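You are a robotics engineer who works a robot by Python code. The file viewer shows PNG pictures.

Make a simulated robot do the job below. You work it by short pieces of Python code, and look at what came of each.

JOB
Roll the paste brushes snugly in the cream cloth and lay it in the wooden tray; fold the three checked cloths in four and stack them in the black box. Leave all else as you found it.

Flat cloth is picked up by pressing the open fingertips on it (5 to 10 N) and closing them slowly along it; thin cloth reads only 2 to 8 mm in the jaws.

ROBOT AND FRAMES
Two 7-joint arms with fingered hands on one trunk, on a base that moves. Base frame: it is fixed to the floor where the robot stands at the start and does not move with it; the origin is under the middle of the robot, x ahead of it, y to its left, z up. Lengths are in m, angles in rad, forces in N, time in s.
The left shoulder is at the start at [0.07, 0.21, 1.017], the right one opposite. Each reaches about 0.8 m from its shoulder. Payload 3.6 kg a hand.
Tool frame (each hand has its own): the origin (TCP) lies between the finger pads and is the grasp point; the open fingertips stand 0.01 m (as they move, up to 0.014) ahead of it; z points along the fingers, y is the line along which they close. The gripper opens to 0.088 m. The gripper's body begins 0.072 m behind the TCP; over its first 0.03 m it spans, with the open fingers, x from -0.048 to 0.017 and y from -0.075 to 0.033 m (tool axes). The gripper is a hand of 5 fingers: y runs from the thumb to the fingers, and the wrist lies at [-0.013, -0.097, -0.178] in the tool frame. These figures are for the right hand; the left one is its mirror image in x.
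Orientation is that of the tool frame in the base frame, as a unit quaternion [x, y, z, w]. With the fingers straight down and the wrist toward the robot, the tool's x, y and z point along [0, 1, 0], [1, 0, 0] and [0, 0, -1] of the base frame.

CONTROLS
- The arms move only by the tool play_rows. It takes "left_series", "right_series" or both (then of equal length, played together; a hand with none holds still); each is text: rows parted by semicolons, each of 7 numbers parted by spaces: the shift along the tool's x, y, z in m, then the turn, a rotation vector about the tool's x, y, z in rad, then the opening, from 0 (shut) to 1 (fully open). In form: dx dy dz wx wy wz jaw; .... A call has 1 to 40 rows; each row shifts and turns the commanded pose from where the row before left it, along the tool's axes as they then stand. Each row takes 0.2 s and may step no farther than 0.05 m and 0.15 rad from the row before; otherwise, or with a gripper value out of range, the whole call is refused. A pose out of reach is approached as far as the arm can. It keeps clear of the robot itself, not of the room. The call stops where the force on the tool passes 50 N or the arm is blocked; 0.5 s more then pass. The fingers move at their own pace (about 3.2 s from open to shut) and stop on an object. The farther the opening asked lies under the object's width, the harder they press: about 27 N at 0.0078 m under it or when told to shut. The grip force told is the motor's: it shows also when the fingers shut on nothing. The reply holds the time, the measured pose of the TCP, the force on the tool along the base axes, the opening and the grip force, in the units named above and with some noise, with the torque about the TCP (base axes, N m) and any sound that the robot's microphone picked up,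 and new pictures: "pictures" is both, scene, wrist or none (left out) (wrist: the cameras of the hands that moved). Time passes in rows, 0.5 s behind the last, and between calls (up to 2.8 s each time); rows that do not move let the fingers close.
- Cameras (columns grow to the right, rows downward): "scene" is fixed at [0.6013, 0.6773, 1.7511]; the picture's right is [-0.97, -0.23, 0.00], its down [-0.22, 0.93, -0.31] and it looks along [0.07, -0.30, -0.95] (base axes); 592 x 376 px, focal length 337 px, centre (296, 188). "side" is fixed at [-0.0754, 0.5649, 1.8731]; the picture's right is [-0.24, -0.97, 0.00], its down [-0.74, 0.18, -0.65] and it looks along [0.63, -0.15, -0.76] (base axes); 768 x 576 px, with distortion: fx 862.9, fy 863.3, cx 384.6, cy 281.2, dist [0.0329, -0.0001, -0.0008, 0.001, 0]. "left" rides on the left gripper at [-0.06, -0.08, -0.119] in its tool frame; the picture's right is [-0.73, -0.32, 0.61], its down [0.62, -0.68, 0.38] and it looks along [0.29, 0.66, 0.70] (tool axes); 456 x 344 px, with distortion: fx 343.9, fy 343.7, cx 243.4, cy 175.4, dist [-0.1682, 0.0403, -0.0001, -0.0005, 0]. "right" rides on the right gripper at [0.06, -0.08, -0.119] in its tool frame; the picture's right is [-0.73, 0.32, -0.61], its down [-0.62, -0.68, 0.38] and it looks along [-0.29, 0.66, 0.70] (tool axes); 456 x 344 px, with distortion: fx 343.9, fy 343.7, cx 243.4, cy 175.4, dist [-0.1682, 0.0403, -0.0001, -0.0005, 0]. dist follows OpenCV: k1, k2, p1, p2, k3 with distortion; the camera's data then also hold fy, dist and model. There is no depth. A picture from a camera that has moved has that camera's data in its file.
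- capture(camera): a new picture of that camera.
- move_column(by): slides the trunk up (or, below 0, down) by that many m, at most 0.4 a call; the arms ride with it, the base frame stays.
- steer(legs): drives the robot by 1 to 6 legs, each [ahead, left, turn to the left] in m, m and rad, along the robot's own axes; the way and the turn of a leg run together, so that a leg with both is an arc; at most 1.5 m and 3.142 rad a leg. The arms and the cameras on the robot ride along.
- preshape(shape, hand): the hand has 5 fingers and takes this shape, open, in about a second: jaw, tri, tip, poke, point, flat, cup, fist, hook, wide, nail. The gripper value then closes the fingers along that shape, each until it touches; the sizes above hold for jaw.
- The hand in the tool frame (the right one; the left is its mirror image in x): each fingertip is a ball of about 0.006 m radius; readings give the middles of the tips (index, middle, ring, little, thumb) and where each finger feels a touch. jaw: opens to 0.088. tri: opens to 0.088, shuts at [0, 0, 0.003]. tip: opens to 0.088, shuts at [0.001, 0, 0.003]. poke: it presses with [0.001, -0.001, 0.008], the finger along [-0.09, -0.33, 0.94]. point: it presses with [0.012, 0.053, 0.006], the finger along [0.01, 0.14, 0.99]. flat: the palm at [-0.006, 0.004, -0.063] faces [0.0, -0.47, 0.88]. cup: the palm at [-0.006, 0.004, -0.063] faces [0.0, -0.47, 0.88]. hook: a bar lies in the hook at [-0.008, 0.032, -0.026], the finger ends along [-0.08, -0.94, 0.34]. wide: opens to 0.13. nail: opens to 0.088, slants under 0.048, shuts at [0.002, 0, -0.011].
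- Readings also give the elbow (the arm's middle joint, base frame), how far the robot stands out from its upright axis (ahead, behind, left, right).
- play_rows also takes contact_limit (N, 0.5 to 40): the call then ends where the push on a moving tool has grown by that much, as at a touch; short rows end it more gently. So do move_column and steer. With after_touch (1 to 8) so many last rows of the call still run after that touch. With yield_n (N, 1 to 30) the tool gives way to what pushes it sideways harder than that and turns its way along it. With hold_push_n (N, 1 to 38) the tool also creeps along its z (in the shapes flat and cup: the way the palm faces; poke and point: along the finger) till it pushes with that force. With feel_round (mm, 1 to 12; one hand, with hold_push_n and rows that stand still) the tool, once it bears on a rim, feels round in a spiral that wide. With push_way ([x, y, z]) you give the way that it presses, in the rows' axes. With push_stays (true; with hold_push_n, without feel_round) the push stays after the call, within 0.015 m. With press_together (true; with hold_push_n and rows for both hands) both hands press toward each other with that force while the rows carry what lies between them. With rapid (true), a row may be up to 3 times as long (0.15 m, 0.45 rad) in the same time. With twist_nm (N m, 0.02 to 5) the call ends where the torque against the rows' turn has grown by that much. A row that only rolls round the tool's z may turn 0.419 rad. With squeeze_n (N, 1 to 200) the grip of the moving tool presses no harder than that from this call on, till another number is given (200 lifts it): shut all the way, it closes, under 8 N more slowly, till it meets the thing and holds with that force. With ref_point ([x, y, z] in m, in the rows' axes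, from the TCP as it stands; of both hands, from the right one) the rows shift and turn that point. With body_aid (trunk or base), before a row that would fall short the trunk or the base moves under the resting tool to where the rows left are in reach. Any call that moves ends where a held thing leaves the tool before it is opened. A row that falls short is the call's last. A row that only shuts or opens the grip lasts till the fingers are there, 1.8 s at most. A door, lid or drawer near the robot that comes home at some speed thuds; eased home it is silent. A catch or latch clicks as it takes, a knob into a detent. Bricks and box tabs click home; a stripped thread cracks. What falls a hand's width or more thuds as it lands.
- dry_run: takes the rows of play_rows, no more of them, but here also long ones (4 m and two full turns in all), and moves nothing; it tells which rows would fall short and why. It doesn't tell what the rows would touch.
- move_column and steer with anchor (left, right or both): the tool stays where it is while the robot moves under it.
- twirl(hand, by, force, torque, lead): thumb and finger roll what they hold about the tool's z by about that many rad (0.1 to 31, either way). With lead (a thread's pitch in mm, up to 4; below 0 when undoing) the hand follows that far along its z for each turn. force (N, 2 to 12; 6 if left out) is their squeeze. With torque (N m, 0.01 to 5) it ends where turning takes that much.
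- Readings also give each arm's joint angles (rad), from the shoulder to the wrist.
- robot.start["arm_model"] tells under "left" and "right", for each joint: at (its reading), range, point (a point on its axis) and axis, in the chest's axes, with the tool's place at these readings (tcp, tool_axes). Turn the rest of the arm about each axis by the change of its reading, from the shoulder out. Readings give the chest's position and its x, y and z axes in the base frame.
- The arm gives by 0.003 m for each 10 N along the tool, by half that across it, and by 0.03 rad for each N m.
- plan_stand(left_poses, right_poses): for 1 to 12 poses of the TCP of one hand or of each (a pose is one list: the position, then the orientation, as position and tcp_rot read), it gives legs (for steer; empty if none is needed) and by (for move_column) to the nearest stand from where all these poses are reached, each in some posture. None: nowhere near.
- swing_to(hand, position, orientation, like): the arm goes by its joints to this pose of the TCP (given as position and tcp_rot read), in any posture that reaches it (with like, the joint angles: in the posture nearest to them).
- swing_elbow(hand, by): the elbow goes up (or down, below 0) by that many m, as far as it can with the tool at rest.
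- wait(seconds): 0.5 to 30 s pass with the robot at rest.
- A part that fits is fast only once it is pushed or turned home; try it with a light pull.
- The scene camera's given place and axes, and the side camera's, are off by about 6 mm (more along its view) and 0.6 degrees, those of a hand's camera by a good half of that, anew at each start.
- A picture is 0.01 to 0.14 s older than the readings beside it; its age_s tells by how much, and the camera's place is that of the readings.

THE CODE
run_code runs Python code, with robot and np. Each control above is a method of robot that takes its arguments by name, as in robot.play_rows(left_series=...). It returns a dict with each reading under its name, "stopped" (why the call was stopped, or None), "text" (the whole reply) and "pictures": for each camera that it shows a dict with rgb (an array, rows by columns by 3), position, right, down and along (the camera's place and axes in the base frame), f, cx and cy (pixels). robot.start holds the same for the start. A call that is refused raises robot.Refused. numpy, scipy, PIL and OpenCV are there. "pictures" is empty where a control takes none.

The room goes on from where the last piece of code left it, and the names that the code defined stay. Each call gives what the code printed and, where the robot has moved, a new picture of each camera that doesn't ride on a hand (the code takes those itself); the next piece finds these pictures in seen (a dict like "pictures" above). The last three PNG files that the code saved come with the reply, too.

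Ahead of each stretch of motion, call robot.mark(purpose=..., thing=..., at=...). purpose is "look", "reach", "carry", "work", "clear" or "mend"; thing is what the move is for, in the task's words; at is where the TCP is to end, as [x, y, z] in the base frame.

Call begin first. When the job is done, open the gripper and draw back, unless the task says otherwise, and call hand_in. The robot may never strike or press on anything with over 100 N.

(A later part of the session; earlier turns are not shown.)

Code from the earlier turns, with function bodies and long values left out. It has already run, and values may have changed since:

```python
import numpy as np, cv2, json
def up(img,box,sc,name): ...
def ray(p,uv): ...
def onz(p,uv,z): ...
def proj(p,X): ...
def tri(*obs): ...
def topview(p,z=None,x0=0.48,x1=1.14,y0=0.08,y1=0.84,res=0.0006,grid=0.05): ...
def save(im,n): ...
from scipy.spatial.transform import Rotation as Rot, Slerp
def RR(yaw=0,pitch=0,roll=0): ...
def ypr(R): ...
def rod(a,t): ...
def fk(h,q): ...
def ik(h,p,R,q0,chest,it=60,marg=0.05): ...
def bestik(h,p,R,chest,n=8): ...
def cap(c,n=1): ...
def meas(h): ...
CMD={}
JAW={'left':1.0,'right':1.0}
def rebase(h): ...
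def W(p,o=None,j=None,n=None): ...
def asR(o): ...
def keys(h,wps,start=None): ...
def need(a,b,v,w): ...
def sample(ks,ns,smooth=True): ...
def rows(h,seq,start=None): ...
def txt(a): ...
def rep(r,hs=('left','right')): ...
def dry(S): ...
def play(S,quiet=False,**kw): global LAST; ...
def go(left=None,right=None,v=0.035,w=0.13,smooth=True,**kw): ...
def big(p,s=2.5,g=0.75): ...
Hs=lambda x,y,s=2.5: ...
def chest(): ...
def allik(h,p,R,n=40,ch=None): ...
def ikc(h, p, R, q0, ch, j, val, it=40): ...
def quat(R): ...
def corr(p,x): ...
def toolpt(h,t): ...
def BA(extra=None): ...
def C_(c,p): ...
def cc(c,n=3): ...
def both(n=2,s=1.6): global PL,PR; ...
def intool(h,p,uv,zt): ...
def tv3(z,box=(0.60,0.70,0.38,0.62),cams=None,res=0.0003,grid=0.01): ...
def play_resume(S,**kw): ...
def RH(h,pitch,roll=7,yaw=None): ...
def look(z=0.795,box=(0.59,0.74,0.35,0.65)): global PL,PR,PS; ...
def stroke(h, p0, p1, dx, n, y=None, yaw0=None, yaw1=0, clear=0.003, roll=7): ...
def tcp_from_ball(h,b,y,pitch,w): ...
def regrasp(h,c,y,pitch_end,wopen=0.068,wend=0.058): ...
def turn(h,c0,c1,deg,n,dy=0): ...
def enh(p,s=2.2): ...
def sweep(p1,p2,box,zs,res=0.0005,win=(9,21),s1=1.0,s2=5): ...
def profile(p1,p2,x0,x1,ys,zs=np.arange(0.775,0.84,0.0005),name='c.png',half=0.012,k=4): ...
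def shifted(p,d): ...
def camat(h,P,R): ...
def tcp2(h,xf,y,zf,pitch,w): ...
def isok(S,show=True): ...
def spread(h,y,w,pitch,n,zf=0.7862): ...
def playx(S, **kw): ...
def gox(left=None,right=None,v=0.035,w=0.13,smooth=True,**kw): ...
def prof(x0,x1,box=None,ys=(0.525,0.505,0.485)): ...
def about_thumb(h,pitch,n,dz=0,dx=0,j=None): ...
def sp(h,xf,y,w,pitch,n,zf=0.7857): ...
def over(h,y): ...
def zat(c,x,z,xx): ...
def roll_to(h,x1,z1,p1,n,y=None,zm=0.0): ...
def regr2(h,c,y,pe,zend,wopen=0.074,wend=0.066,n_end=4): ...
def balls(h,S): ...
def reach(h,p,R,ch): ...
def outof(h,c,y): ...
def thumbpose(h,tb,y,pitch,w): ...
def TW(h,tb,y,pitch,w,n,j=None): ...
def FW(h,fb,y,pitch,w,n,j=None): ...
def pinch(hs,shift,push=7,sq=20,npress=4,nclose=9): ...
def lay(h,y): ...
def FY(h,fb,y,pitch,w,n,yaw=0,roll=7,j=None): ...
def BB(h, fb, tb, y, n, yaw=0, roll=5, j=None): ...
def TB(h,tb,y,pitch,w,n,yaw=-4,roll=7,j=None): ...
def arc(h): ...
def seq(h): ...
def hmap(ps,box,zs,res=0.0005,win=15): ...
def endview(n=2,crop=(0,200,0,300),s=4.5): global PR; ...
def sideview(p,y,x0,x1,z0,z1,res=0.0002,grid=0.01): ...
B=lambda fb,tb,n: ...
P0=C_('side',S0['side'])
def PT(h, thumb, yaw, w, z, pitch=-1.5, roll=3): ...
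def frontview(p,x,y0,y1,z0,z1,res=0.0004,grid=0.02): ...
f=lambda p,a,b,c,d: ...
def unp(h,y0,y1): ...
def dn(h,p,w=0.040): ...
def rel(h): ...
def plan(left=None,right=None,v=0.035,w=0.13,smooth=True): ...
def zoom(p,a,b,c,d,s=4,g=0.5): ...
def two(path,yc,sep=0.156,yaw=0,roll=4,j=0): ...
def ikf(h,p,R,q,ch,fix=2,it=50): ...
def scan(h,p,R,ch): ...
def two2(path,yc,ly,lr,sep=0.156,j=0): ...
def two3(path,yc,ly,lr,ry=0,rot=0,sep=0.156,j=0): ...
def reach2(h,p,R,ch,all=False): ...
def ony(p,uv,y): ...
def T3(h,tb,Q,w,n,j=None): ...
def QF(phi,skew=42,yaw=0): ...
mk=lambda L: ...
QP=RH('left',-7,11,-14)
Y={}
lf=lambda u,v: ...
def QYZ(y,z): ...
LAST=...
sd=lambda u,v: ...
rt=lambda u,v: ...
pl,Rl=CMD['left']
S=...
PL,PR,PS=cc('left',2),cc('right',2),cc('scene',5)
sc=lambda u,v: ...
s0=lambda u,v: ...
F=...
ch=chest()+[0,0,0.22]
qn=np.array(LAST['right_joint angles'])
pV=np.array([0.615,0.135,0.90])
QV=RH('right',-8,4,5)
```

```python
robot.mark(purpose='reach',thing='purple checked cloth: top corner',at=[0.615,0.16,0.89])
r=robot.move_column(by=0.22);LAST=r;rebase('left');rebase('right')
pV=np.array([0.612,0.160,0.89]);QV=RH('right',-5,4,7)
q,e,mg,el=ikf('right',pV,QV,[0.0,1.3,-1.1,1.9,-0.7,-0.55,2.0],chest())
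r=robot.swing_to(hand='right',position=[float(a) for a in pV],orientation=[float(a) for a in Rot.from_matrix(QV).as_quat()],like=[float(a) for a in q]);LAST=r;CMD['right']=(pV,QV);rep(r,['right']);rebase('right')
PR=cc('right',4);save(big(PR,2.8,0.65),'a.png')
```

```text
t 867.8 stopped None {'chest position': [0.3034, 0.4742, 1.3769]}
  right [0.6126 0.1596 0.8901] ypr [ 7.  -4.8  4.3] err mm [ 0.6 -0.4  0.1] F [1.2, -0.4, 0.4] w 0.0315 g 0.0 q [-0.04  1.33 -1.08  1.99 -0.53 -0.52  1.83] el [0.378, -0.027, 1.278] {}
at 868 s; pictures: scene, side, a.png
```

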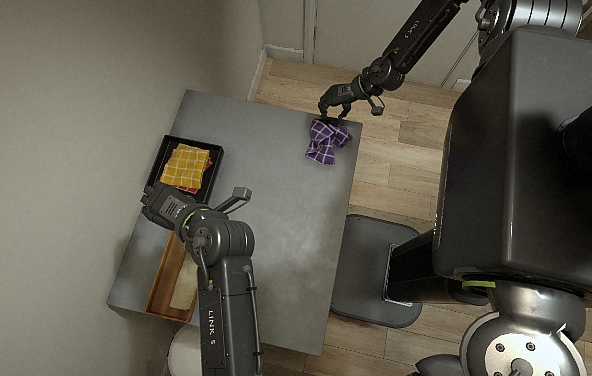

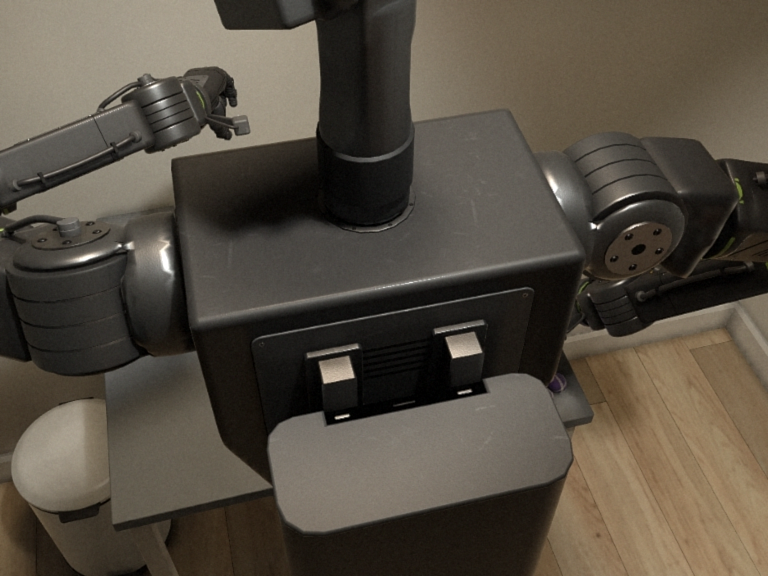

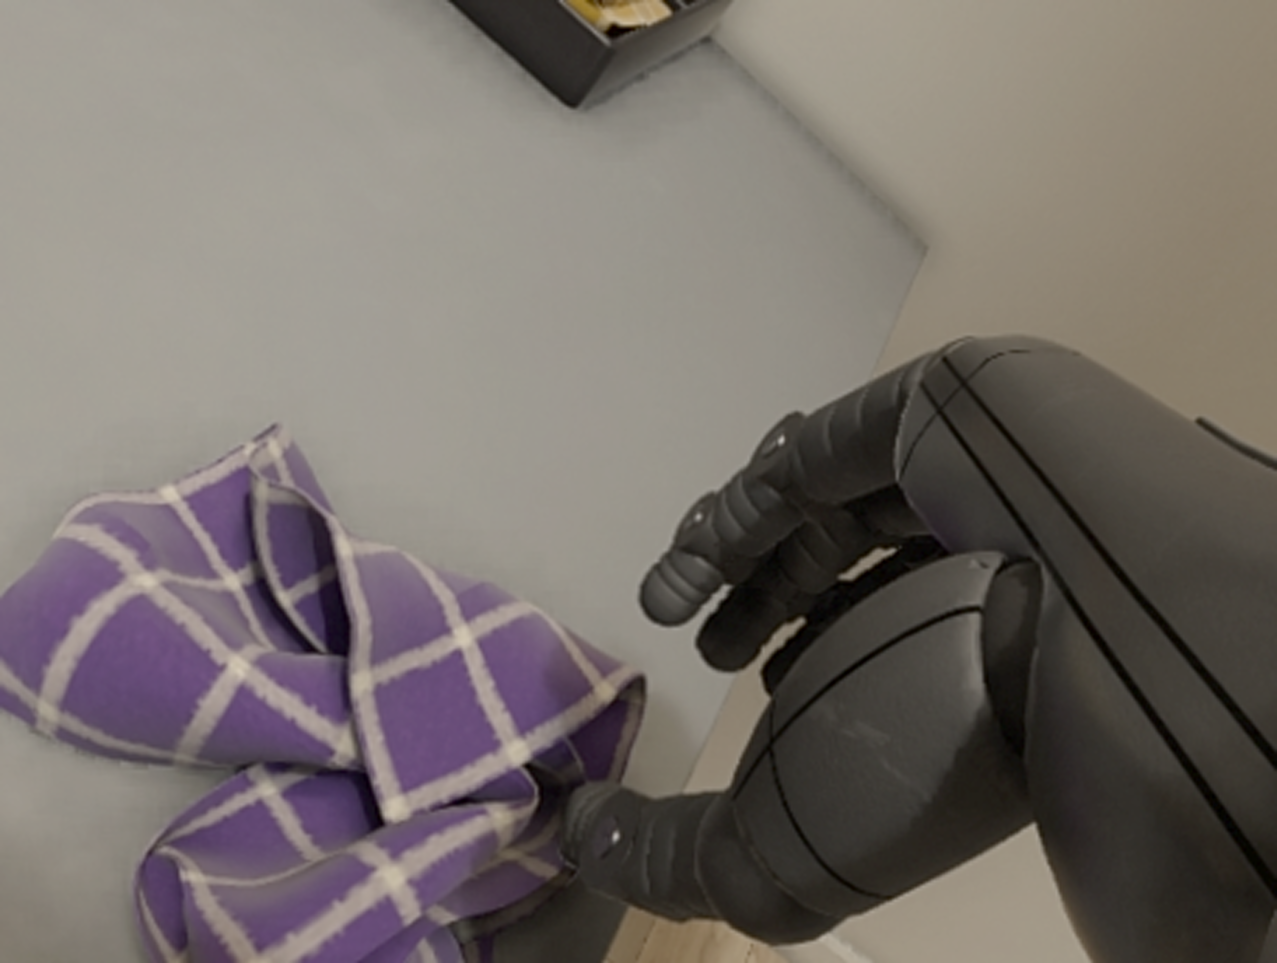

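```python
robot.mark(purpose='reach',thing='purple checked cloth: top corner',at=[0.631,0.178,0.80])
QV2=RH('right',-2,3,7)
S=plan(right=[T3('right',[0.613,0.176,0.845],QV2,0.025,3),T3('right',[0.613,0.176,0.80],QV2,0.025,5)])
if isok(S):
    r=play(S)
    PR=cc('right',3);save(big(PR,2.8,0.65),'a.png')
```

```text
t 870.4 stopped None {'chest position': [0.3034, 0.4745, 1.3769]}
  right [0.6319 0.1786 0.8042] ypr [ 7.2 -2.3  2.9] err mm [0.1 0.5 0.5] F [1.2, -0.8, 0.8] w 0.026 g 0.1 q [ 0.04  1.03 -1.1   1.66 -0.46 -0.44  1.66] el [0.388, 0.014, 1.198] {"right joints allow a turn about the tool's z of": [1.92, -5.236]}
at 870 s; pictures: scene, side, a.png
```

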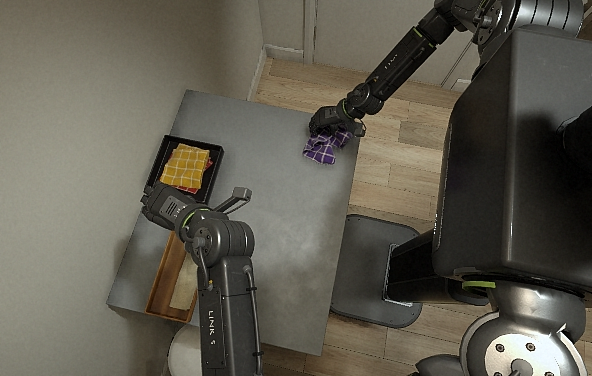

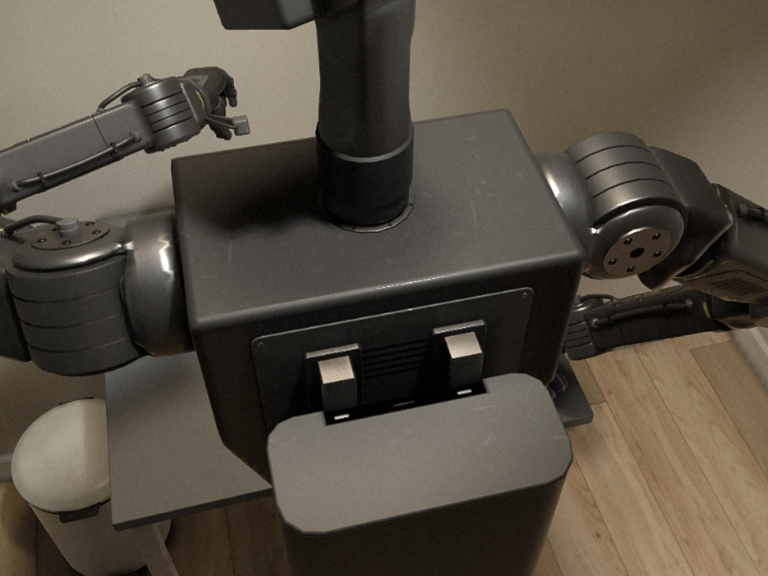

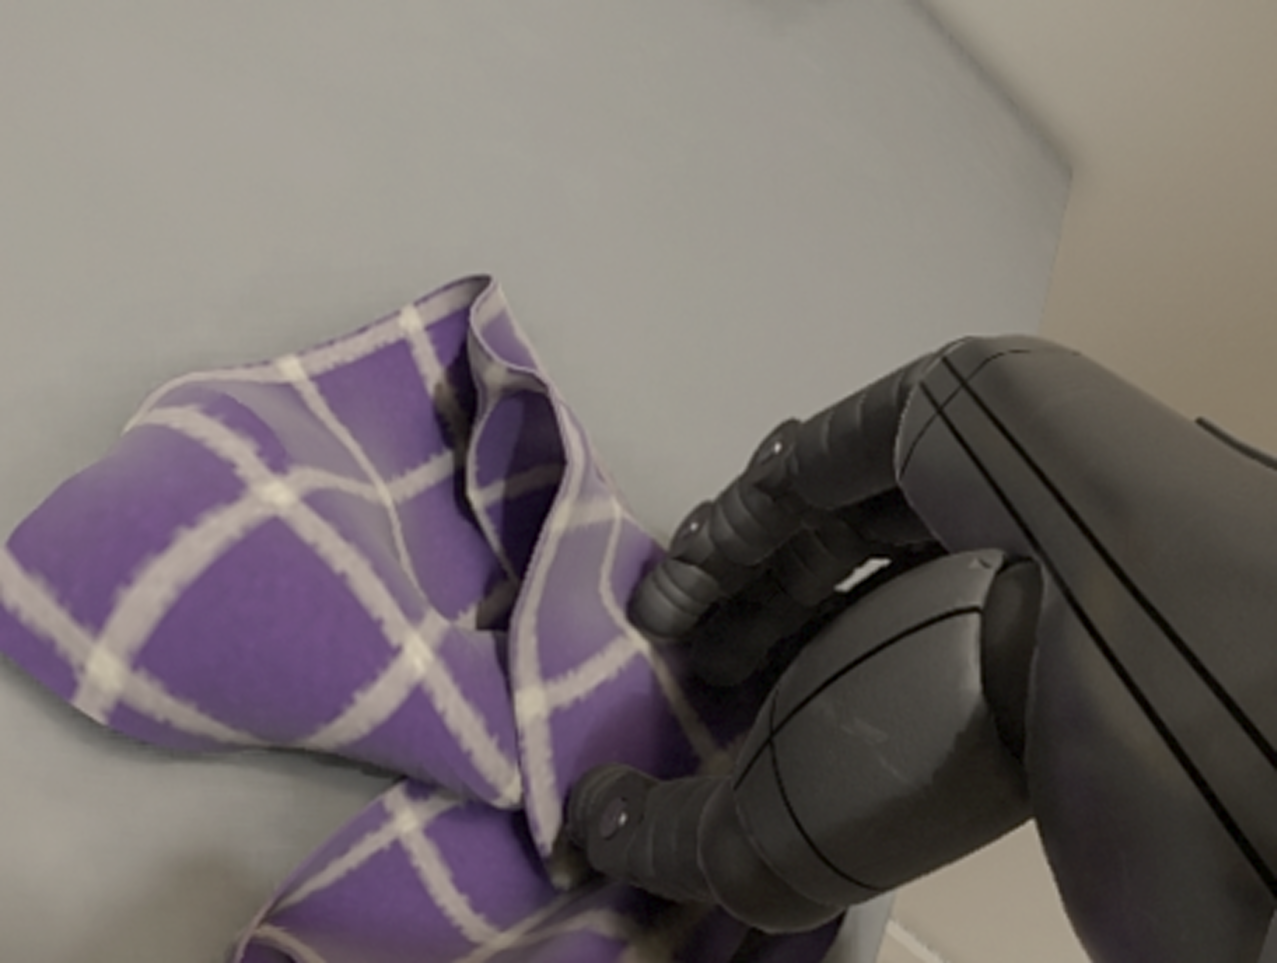

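```python
r=playx(plan(right=[T3('right',[0.613,0.176,0.794],QV2,0.025,2)]))
r=pinch(['right'],{'right':-0.005},push=5,sq=14,npress=5,nclose=7)
PR=cc('right',2);save(big(PR,2,0.65),'a.png')
if r['right_width']>0.002:
    robot.mark(purpose='carry',thing='purple checked cloth: lift by its corner',at=[0.645,0.19,0.88])
    p,Q=CMD['right']
    r=play(plan(right=[W(p+[0,0,0.02],Q,0,3),W([0.645,0.19,0.88],QV2,0,4)]))
    PR=cc('right',2);PS=cc('scene',2);save(big(PR,2,0.65),'b.png');save(zoom(PS,90,190,270,380,8,0.7),'c.png')
```

```text
t 871.3 stopped None {'chest position': [0.3033, 0.4746, 1.3769]}
  right [0.6315 0.1778 0.7979] ypr [ 7.2 -2.3  2.9] err mm [-0.3 -0.3  0.2] F [1.4, -0.1, 1.8] w 0.0239 g 0.2 q [ 0.03  1.02 -1.09  1.63 -0.48 -0.43  1.66] el [0.387, 0.017, 1.194] {"right joints allow a turn about the tool's z of": [1.396, -5.236]}
t 876.8 stopped None {'chest position': [0.3032, 0.4749, 1.3769]}
  right [0.6282 0.1787 0.791 ] ypr [ 7.2 -2.4  2.9] err mm [0. 0. 0.] F [2.7, 0.1, 5.4] w 0.0042 g 13.4 q [ 0.    0.99 -1.07  1.61 -0.52 -0.42  1.68] el [0.383, 0.021, 1.188] {"right joints allow a turn about the tool's z of": [1.396, -5.236]}
t 878.7 stopped stopped in row 6 (right hand): the held thing left the tool; the commanded pose is now the measured one {'chest position': [0.3034, 0.4743, 1.3769], 'stopped in row 6 (right hand)': 'the held thing left the tool; the commanded pose is now the measured one'}
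  right [0.6336 0.1819 0.8422] ypr [ 6.8 -1.9  2.9] err mm [-11.4  -8.1 -37.8] F [1.3, -0.7, -0.1] w 0.0 g 2.6 q [ 0.06  1.13 -1.11  1.83 -0.33 -0.53  1.58] el [0.39, -0.002, 1.223] {"right joints allow a turn about the tool's z of": [1.047, -5.236]}
at 880 s; pictures: scene, side, a.png, b.png, c.png
```

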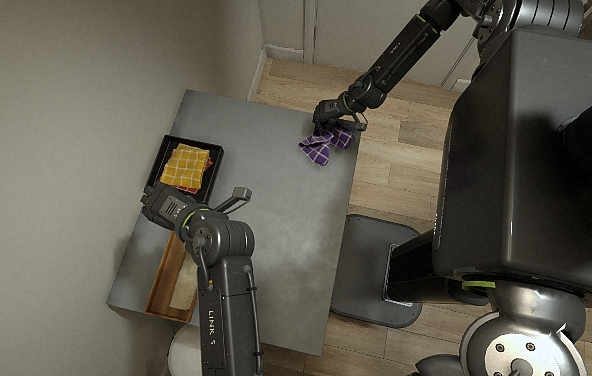

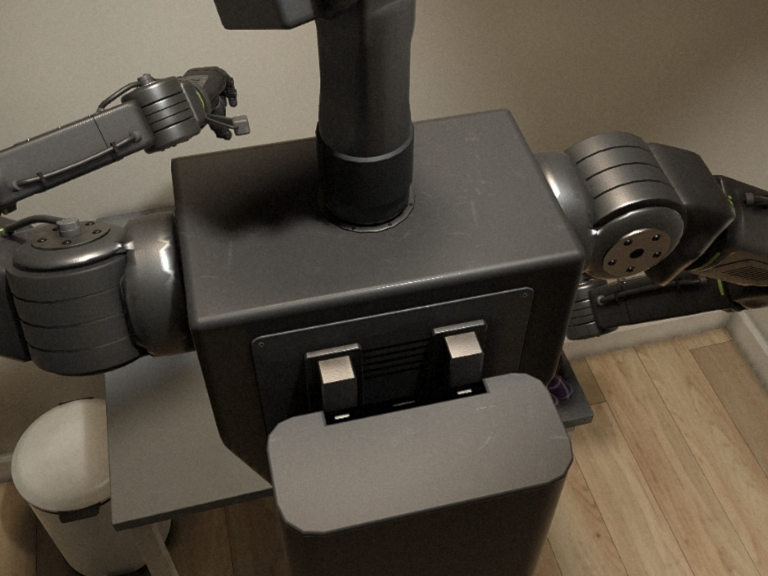

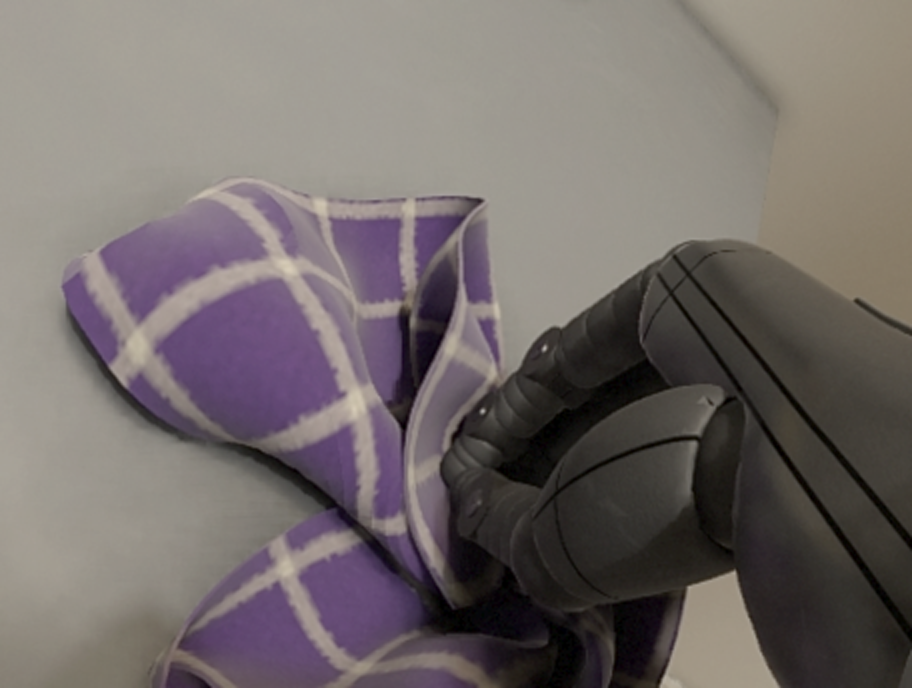

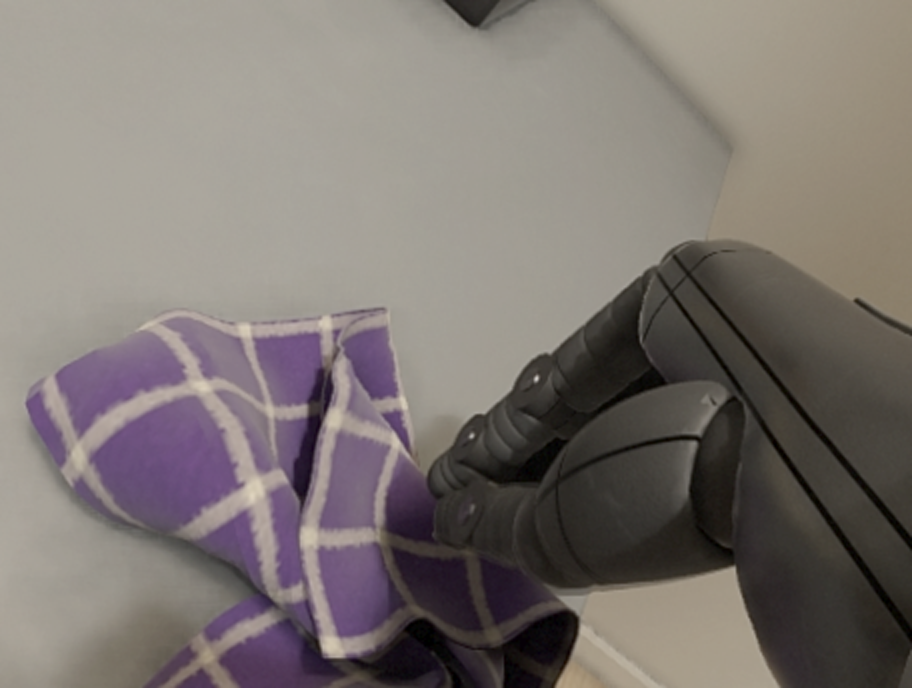

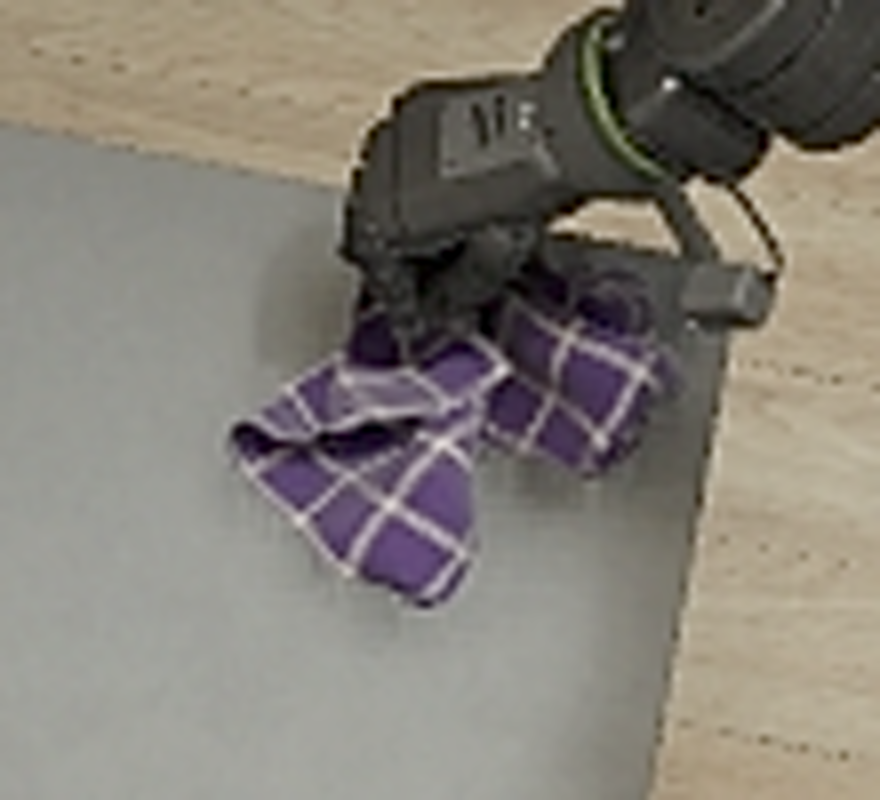

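```python
PR=cc('right',5);PS=cc('scene',8)
save(zoom(PR,140,344,0,310,4,0.6),'a.png');save(zoom(PS,110,175,295,360,14,0.65),'b.png')
```

```text
at 883 s; pictures: a.png, b.png
```

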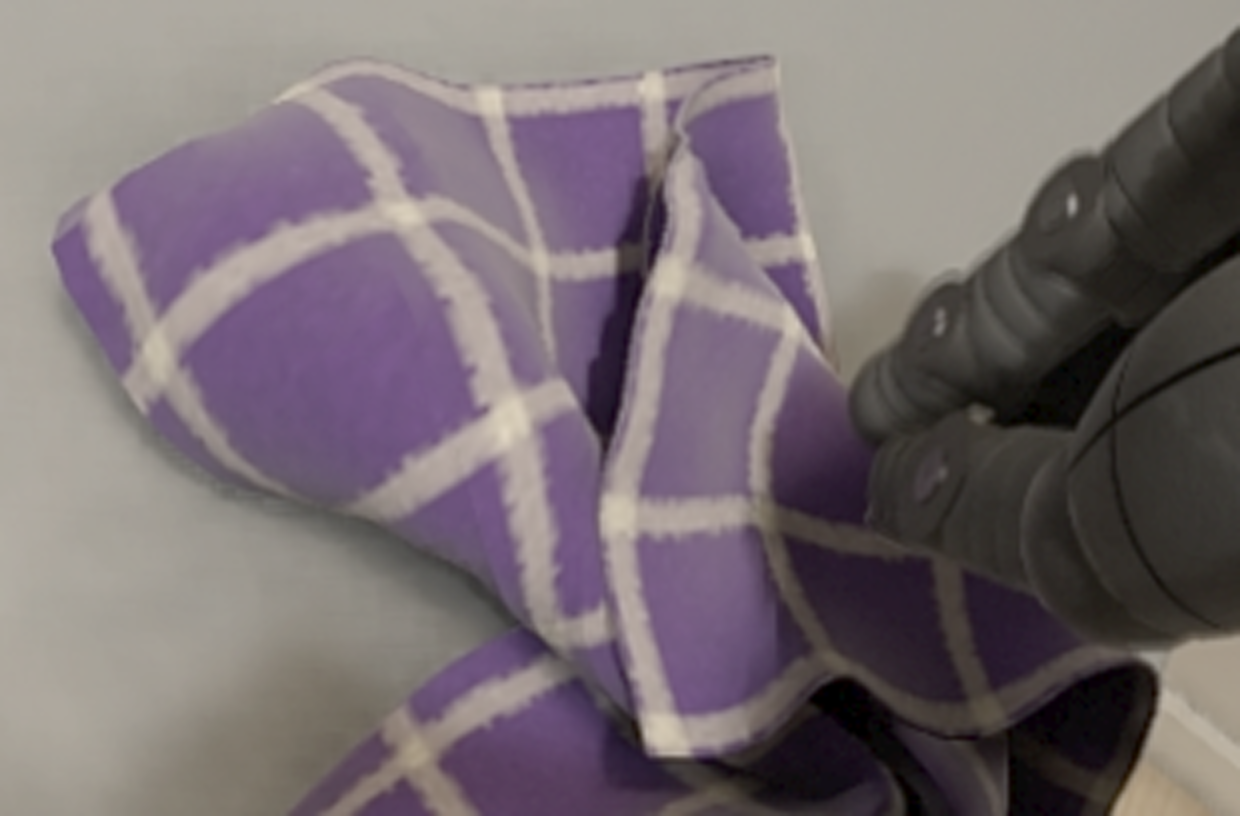

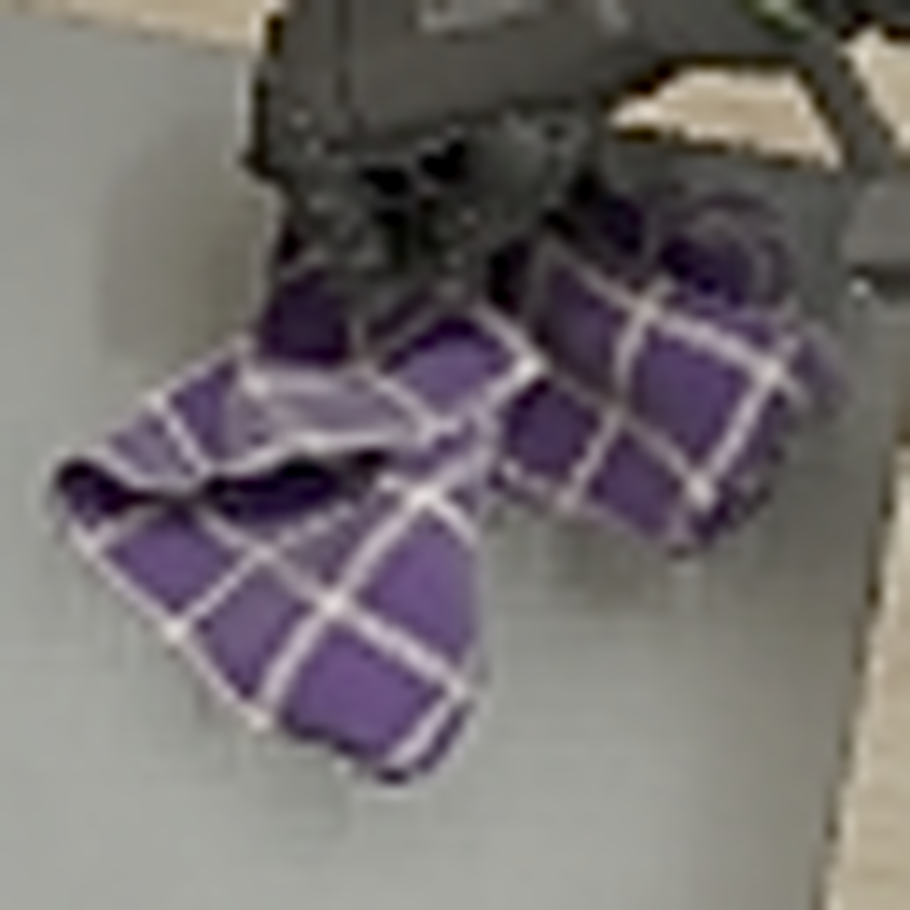

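```python
print(CMD, JAW)
def ZR(u,v): return (u/4, 140+v/4)
def ZS(u,v): return (295+u/14, 110+v/14)
for n,a,b in [('corner',(660,745),(530,365)),('b1',(620,515),(428,428)),('b2',(668,280),(290,455)),('a1',(825,662),(480,305)),('g11',(762,513),(375,378)),('g12',(790,320),(255,380))]:
    print(n, tri((PR,ZR(*a)),(PS,ZS(*b))))
```

```text
{'left': (array([0.8595, 0.55  , 1.1465]), array([[ 0.2912,  0.8991,  0.3268],
       [ 0.9478, -0.2246, -0.2265],
       [-0.1302,  0.3756, -0.9176]])), 'right': (array([0.6336, 0.1819, 0.8422]), array([[-0.1207,  0.9923,  0.0265],
       [ 0.9914,  0.1192,  0.054 ],
       [ 0.0504,  0.0328, -0.9982]]))} {'left': np.float64(0.4), 'right': np.float64(0.0)}
corner (array([0.5991, 0.1817, 0.8083]), np.float64(1.4727865054113699e-05))
b1 (array([0.6181, 0.2018, 0.8087]), np.float64(0.00025157234563030474))
b2 (array([0.6464, 0.2158, 0.8111]), np.float64(0.0006296807610088127))
a1 (array([0.613 , 0.176 , 0.8231]), np.float64(0.0014784742157041668))
g11 (array([0.6329, 0.1871, 0.8025]), np.float64(0.0023807293618160904))
g12 (array([0.6577, 0.1982, 0.8073]), np.float64(0.00023941899810792552))
at 883 s; pictures: none, as the robot has not moved
```

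```python
PR=cc('right',4);PS=cc('side',6);PC=cc('scene',6);PL=cc('left',4)
save(big(PR,3,0.6),'a.png')
save(zoom(PS,100,160,285,365,14,0.6),'b.png')
save(big(PL,2.5,0.6),'c.png')
print(proj(PS,np.array([0.6,0.18,0.8])),proj(PC,np.array([0.6,0.18,0.8])),proj(PL,np.array([0.6,0.18,0.8])))
```

```text
[524.0314 370.3512] [332.4008 136.7567] [347953.9861  65956.1404]
at 883 s; pictures: a.png, b.png, c.png
```

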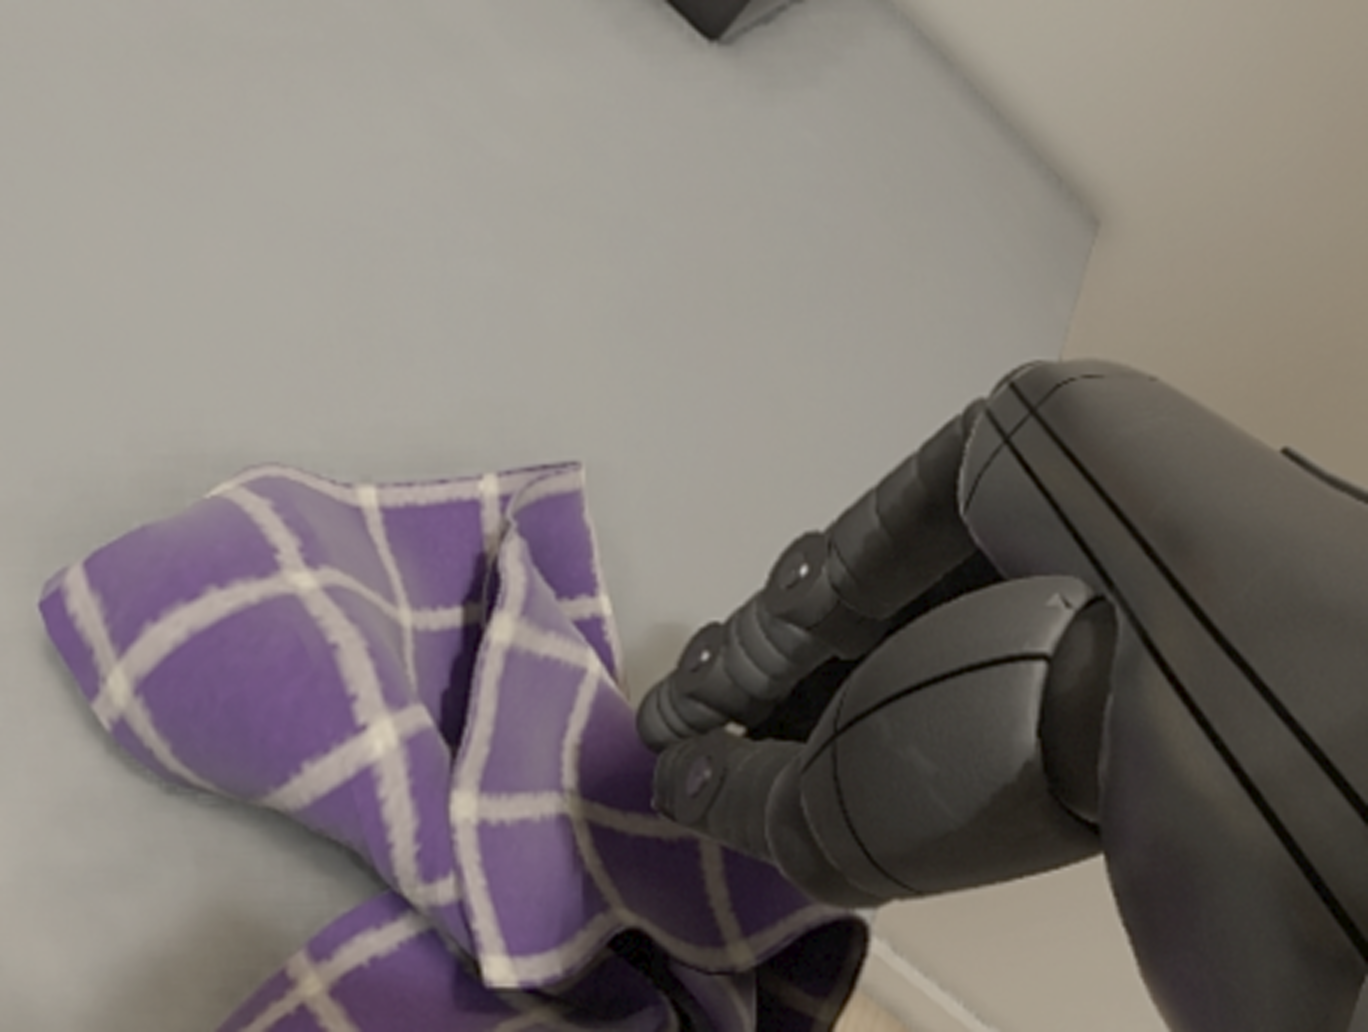

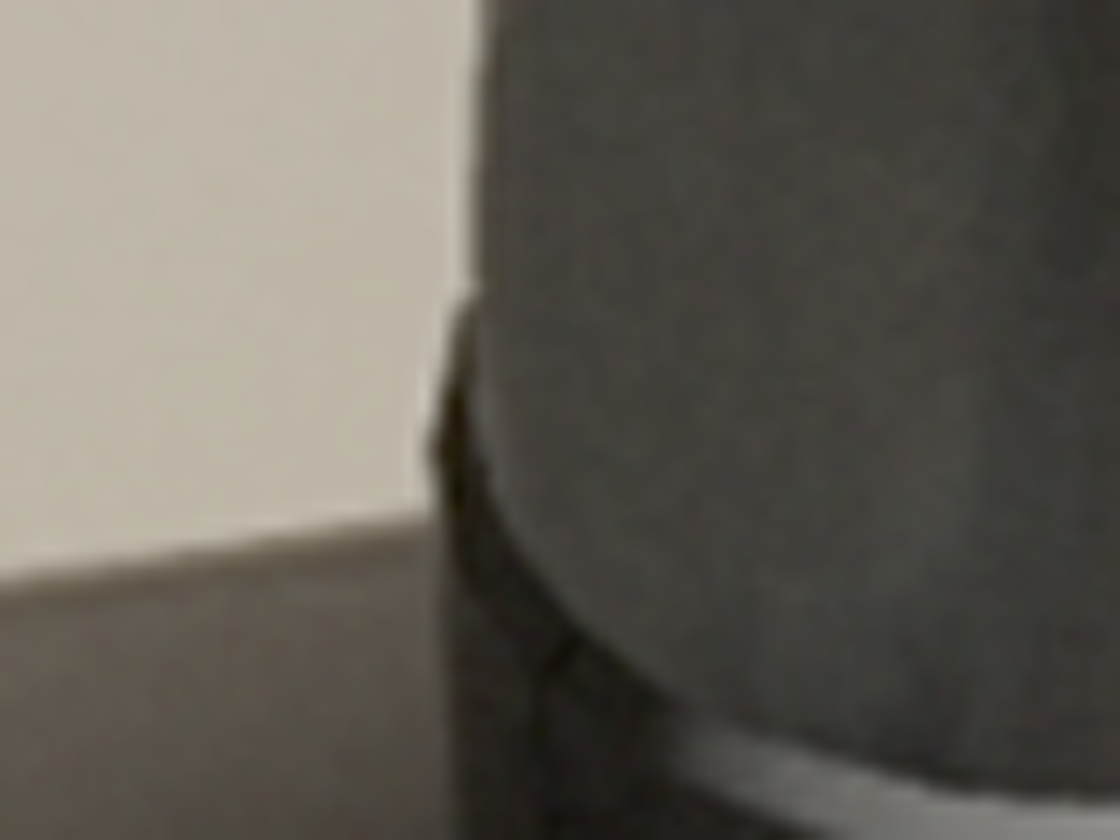

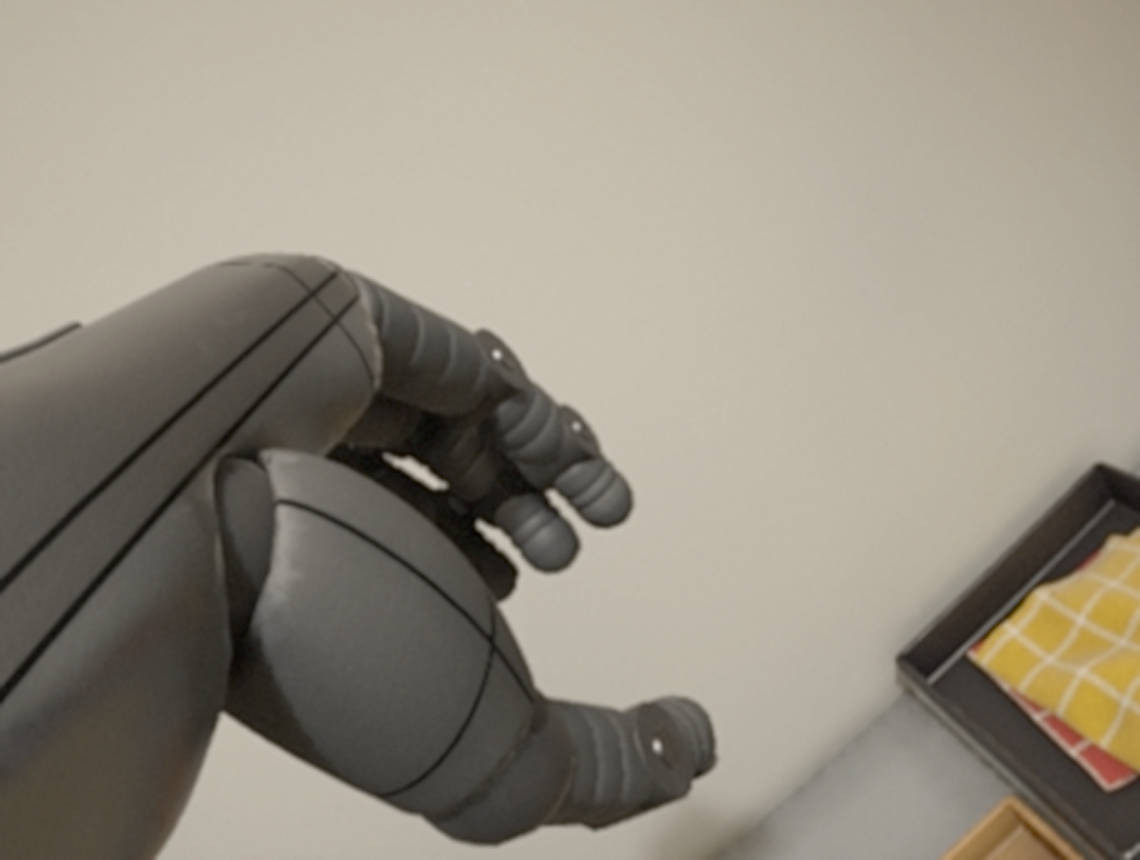

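```python
save(zoom(PC,110,170,295,365,14,0.6),'a.png')
save(zoom(PS,300,420,450,590,7,0.6),'b.png')
save(topview(PR,0.805,0.55,0.75,0.1,0.32,0.0002,0.01),'c.png')
```

```text
at 883 s; pictures: a.png, b.png, c.png
```

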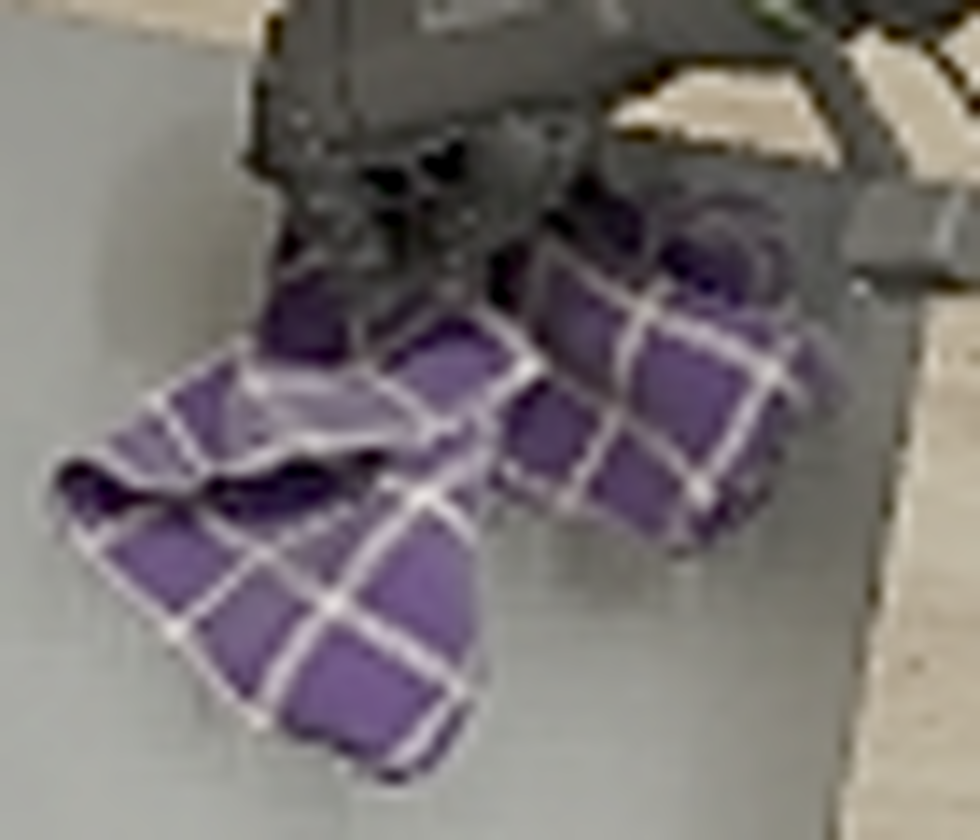

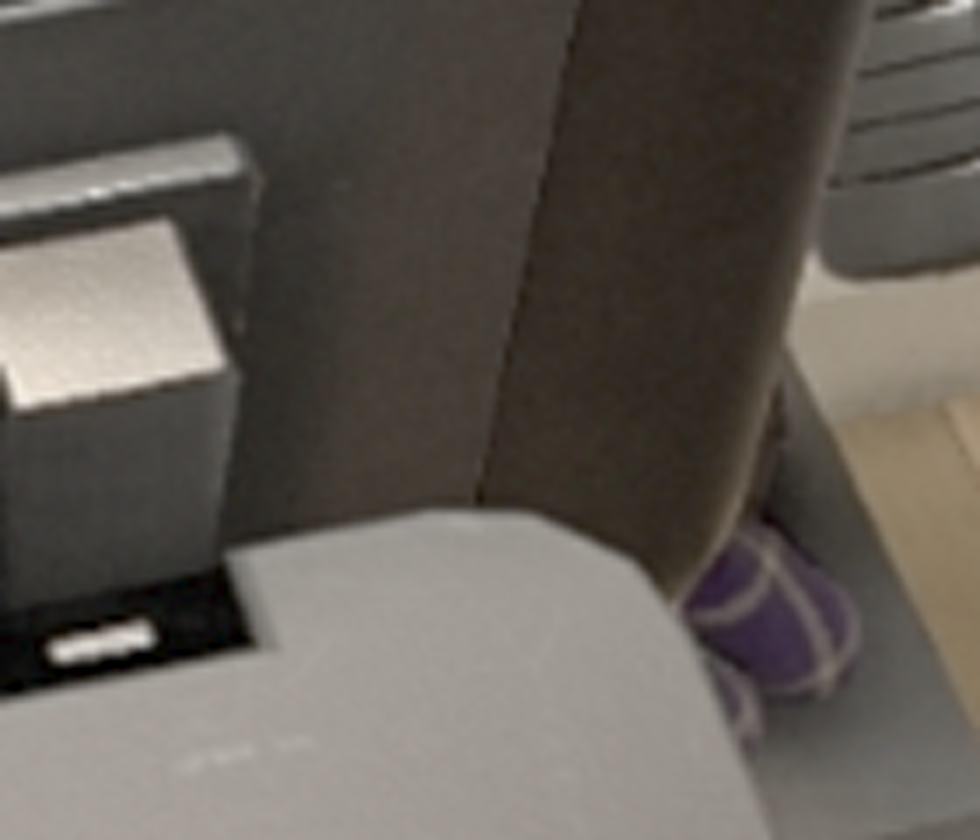

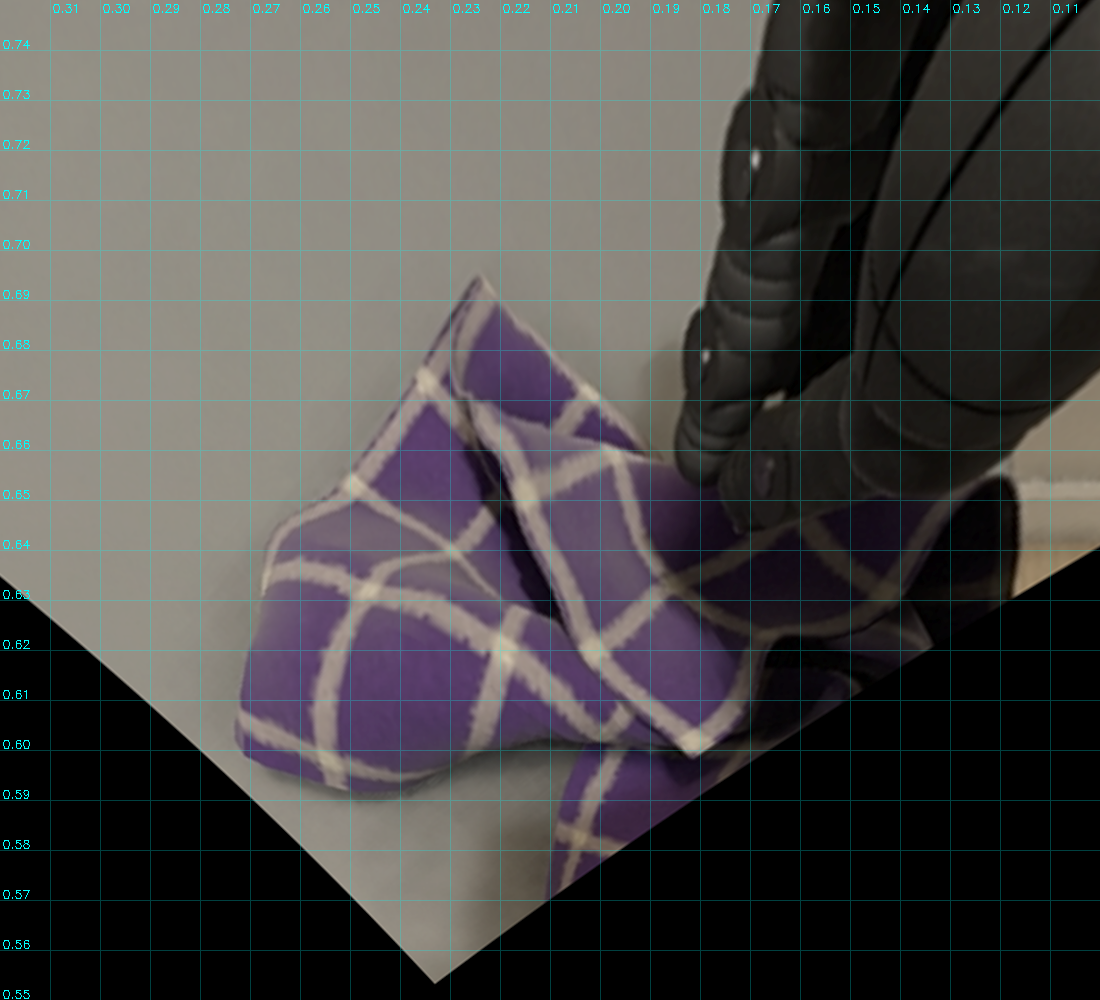

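```python
PR0=PR
robot.mark(purpose='reach',thing='purple checked cloth corner',at=[0.605,0.178,0.81])
S=plan(right=[W((0.596,0.172,0.853),RH('right',-26,0,12),0.42,7)])
if isok(S):
    play(S)
    PR=cc('right',4);save(big(PR,3,0.55),'a.png')
```

```text
t 885.4 stopped None {'chest position': [0.3031, 0.4744, 1.3769]}
  right [0.5961 0.1722 0.8528] ypr [ 11.9 -26.   -0.1] err mm [ 0.1  0.2 -0.2] F [1.0, -2.0, 0.9] w 0.0355 g 0.2 q [-0.4   1.06 -0.82  1.72 -1.58 -0.65  2.44] el [0.321, 0.008, 1.213] {"right joints allow a turn about the tool's z of": [2.443, -1.222]}
at 885 s; pictures: scene, side, a.png
```

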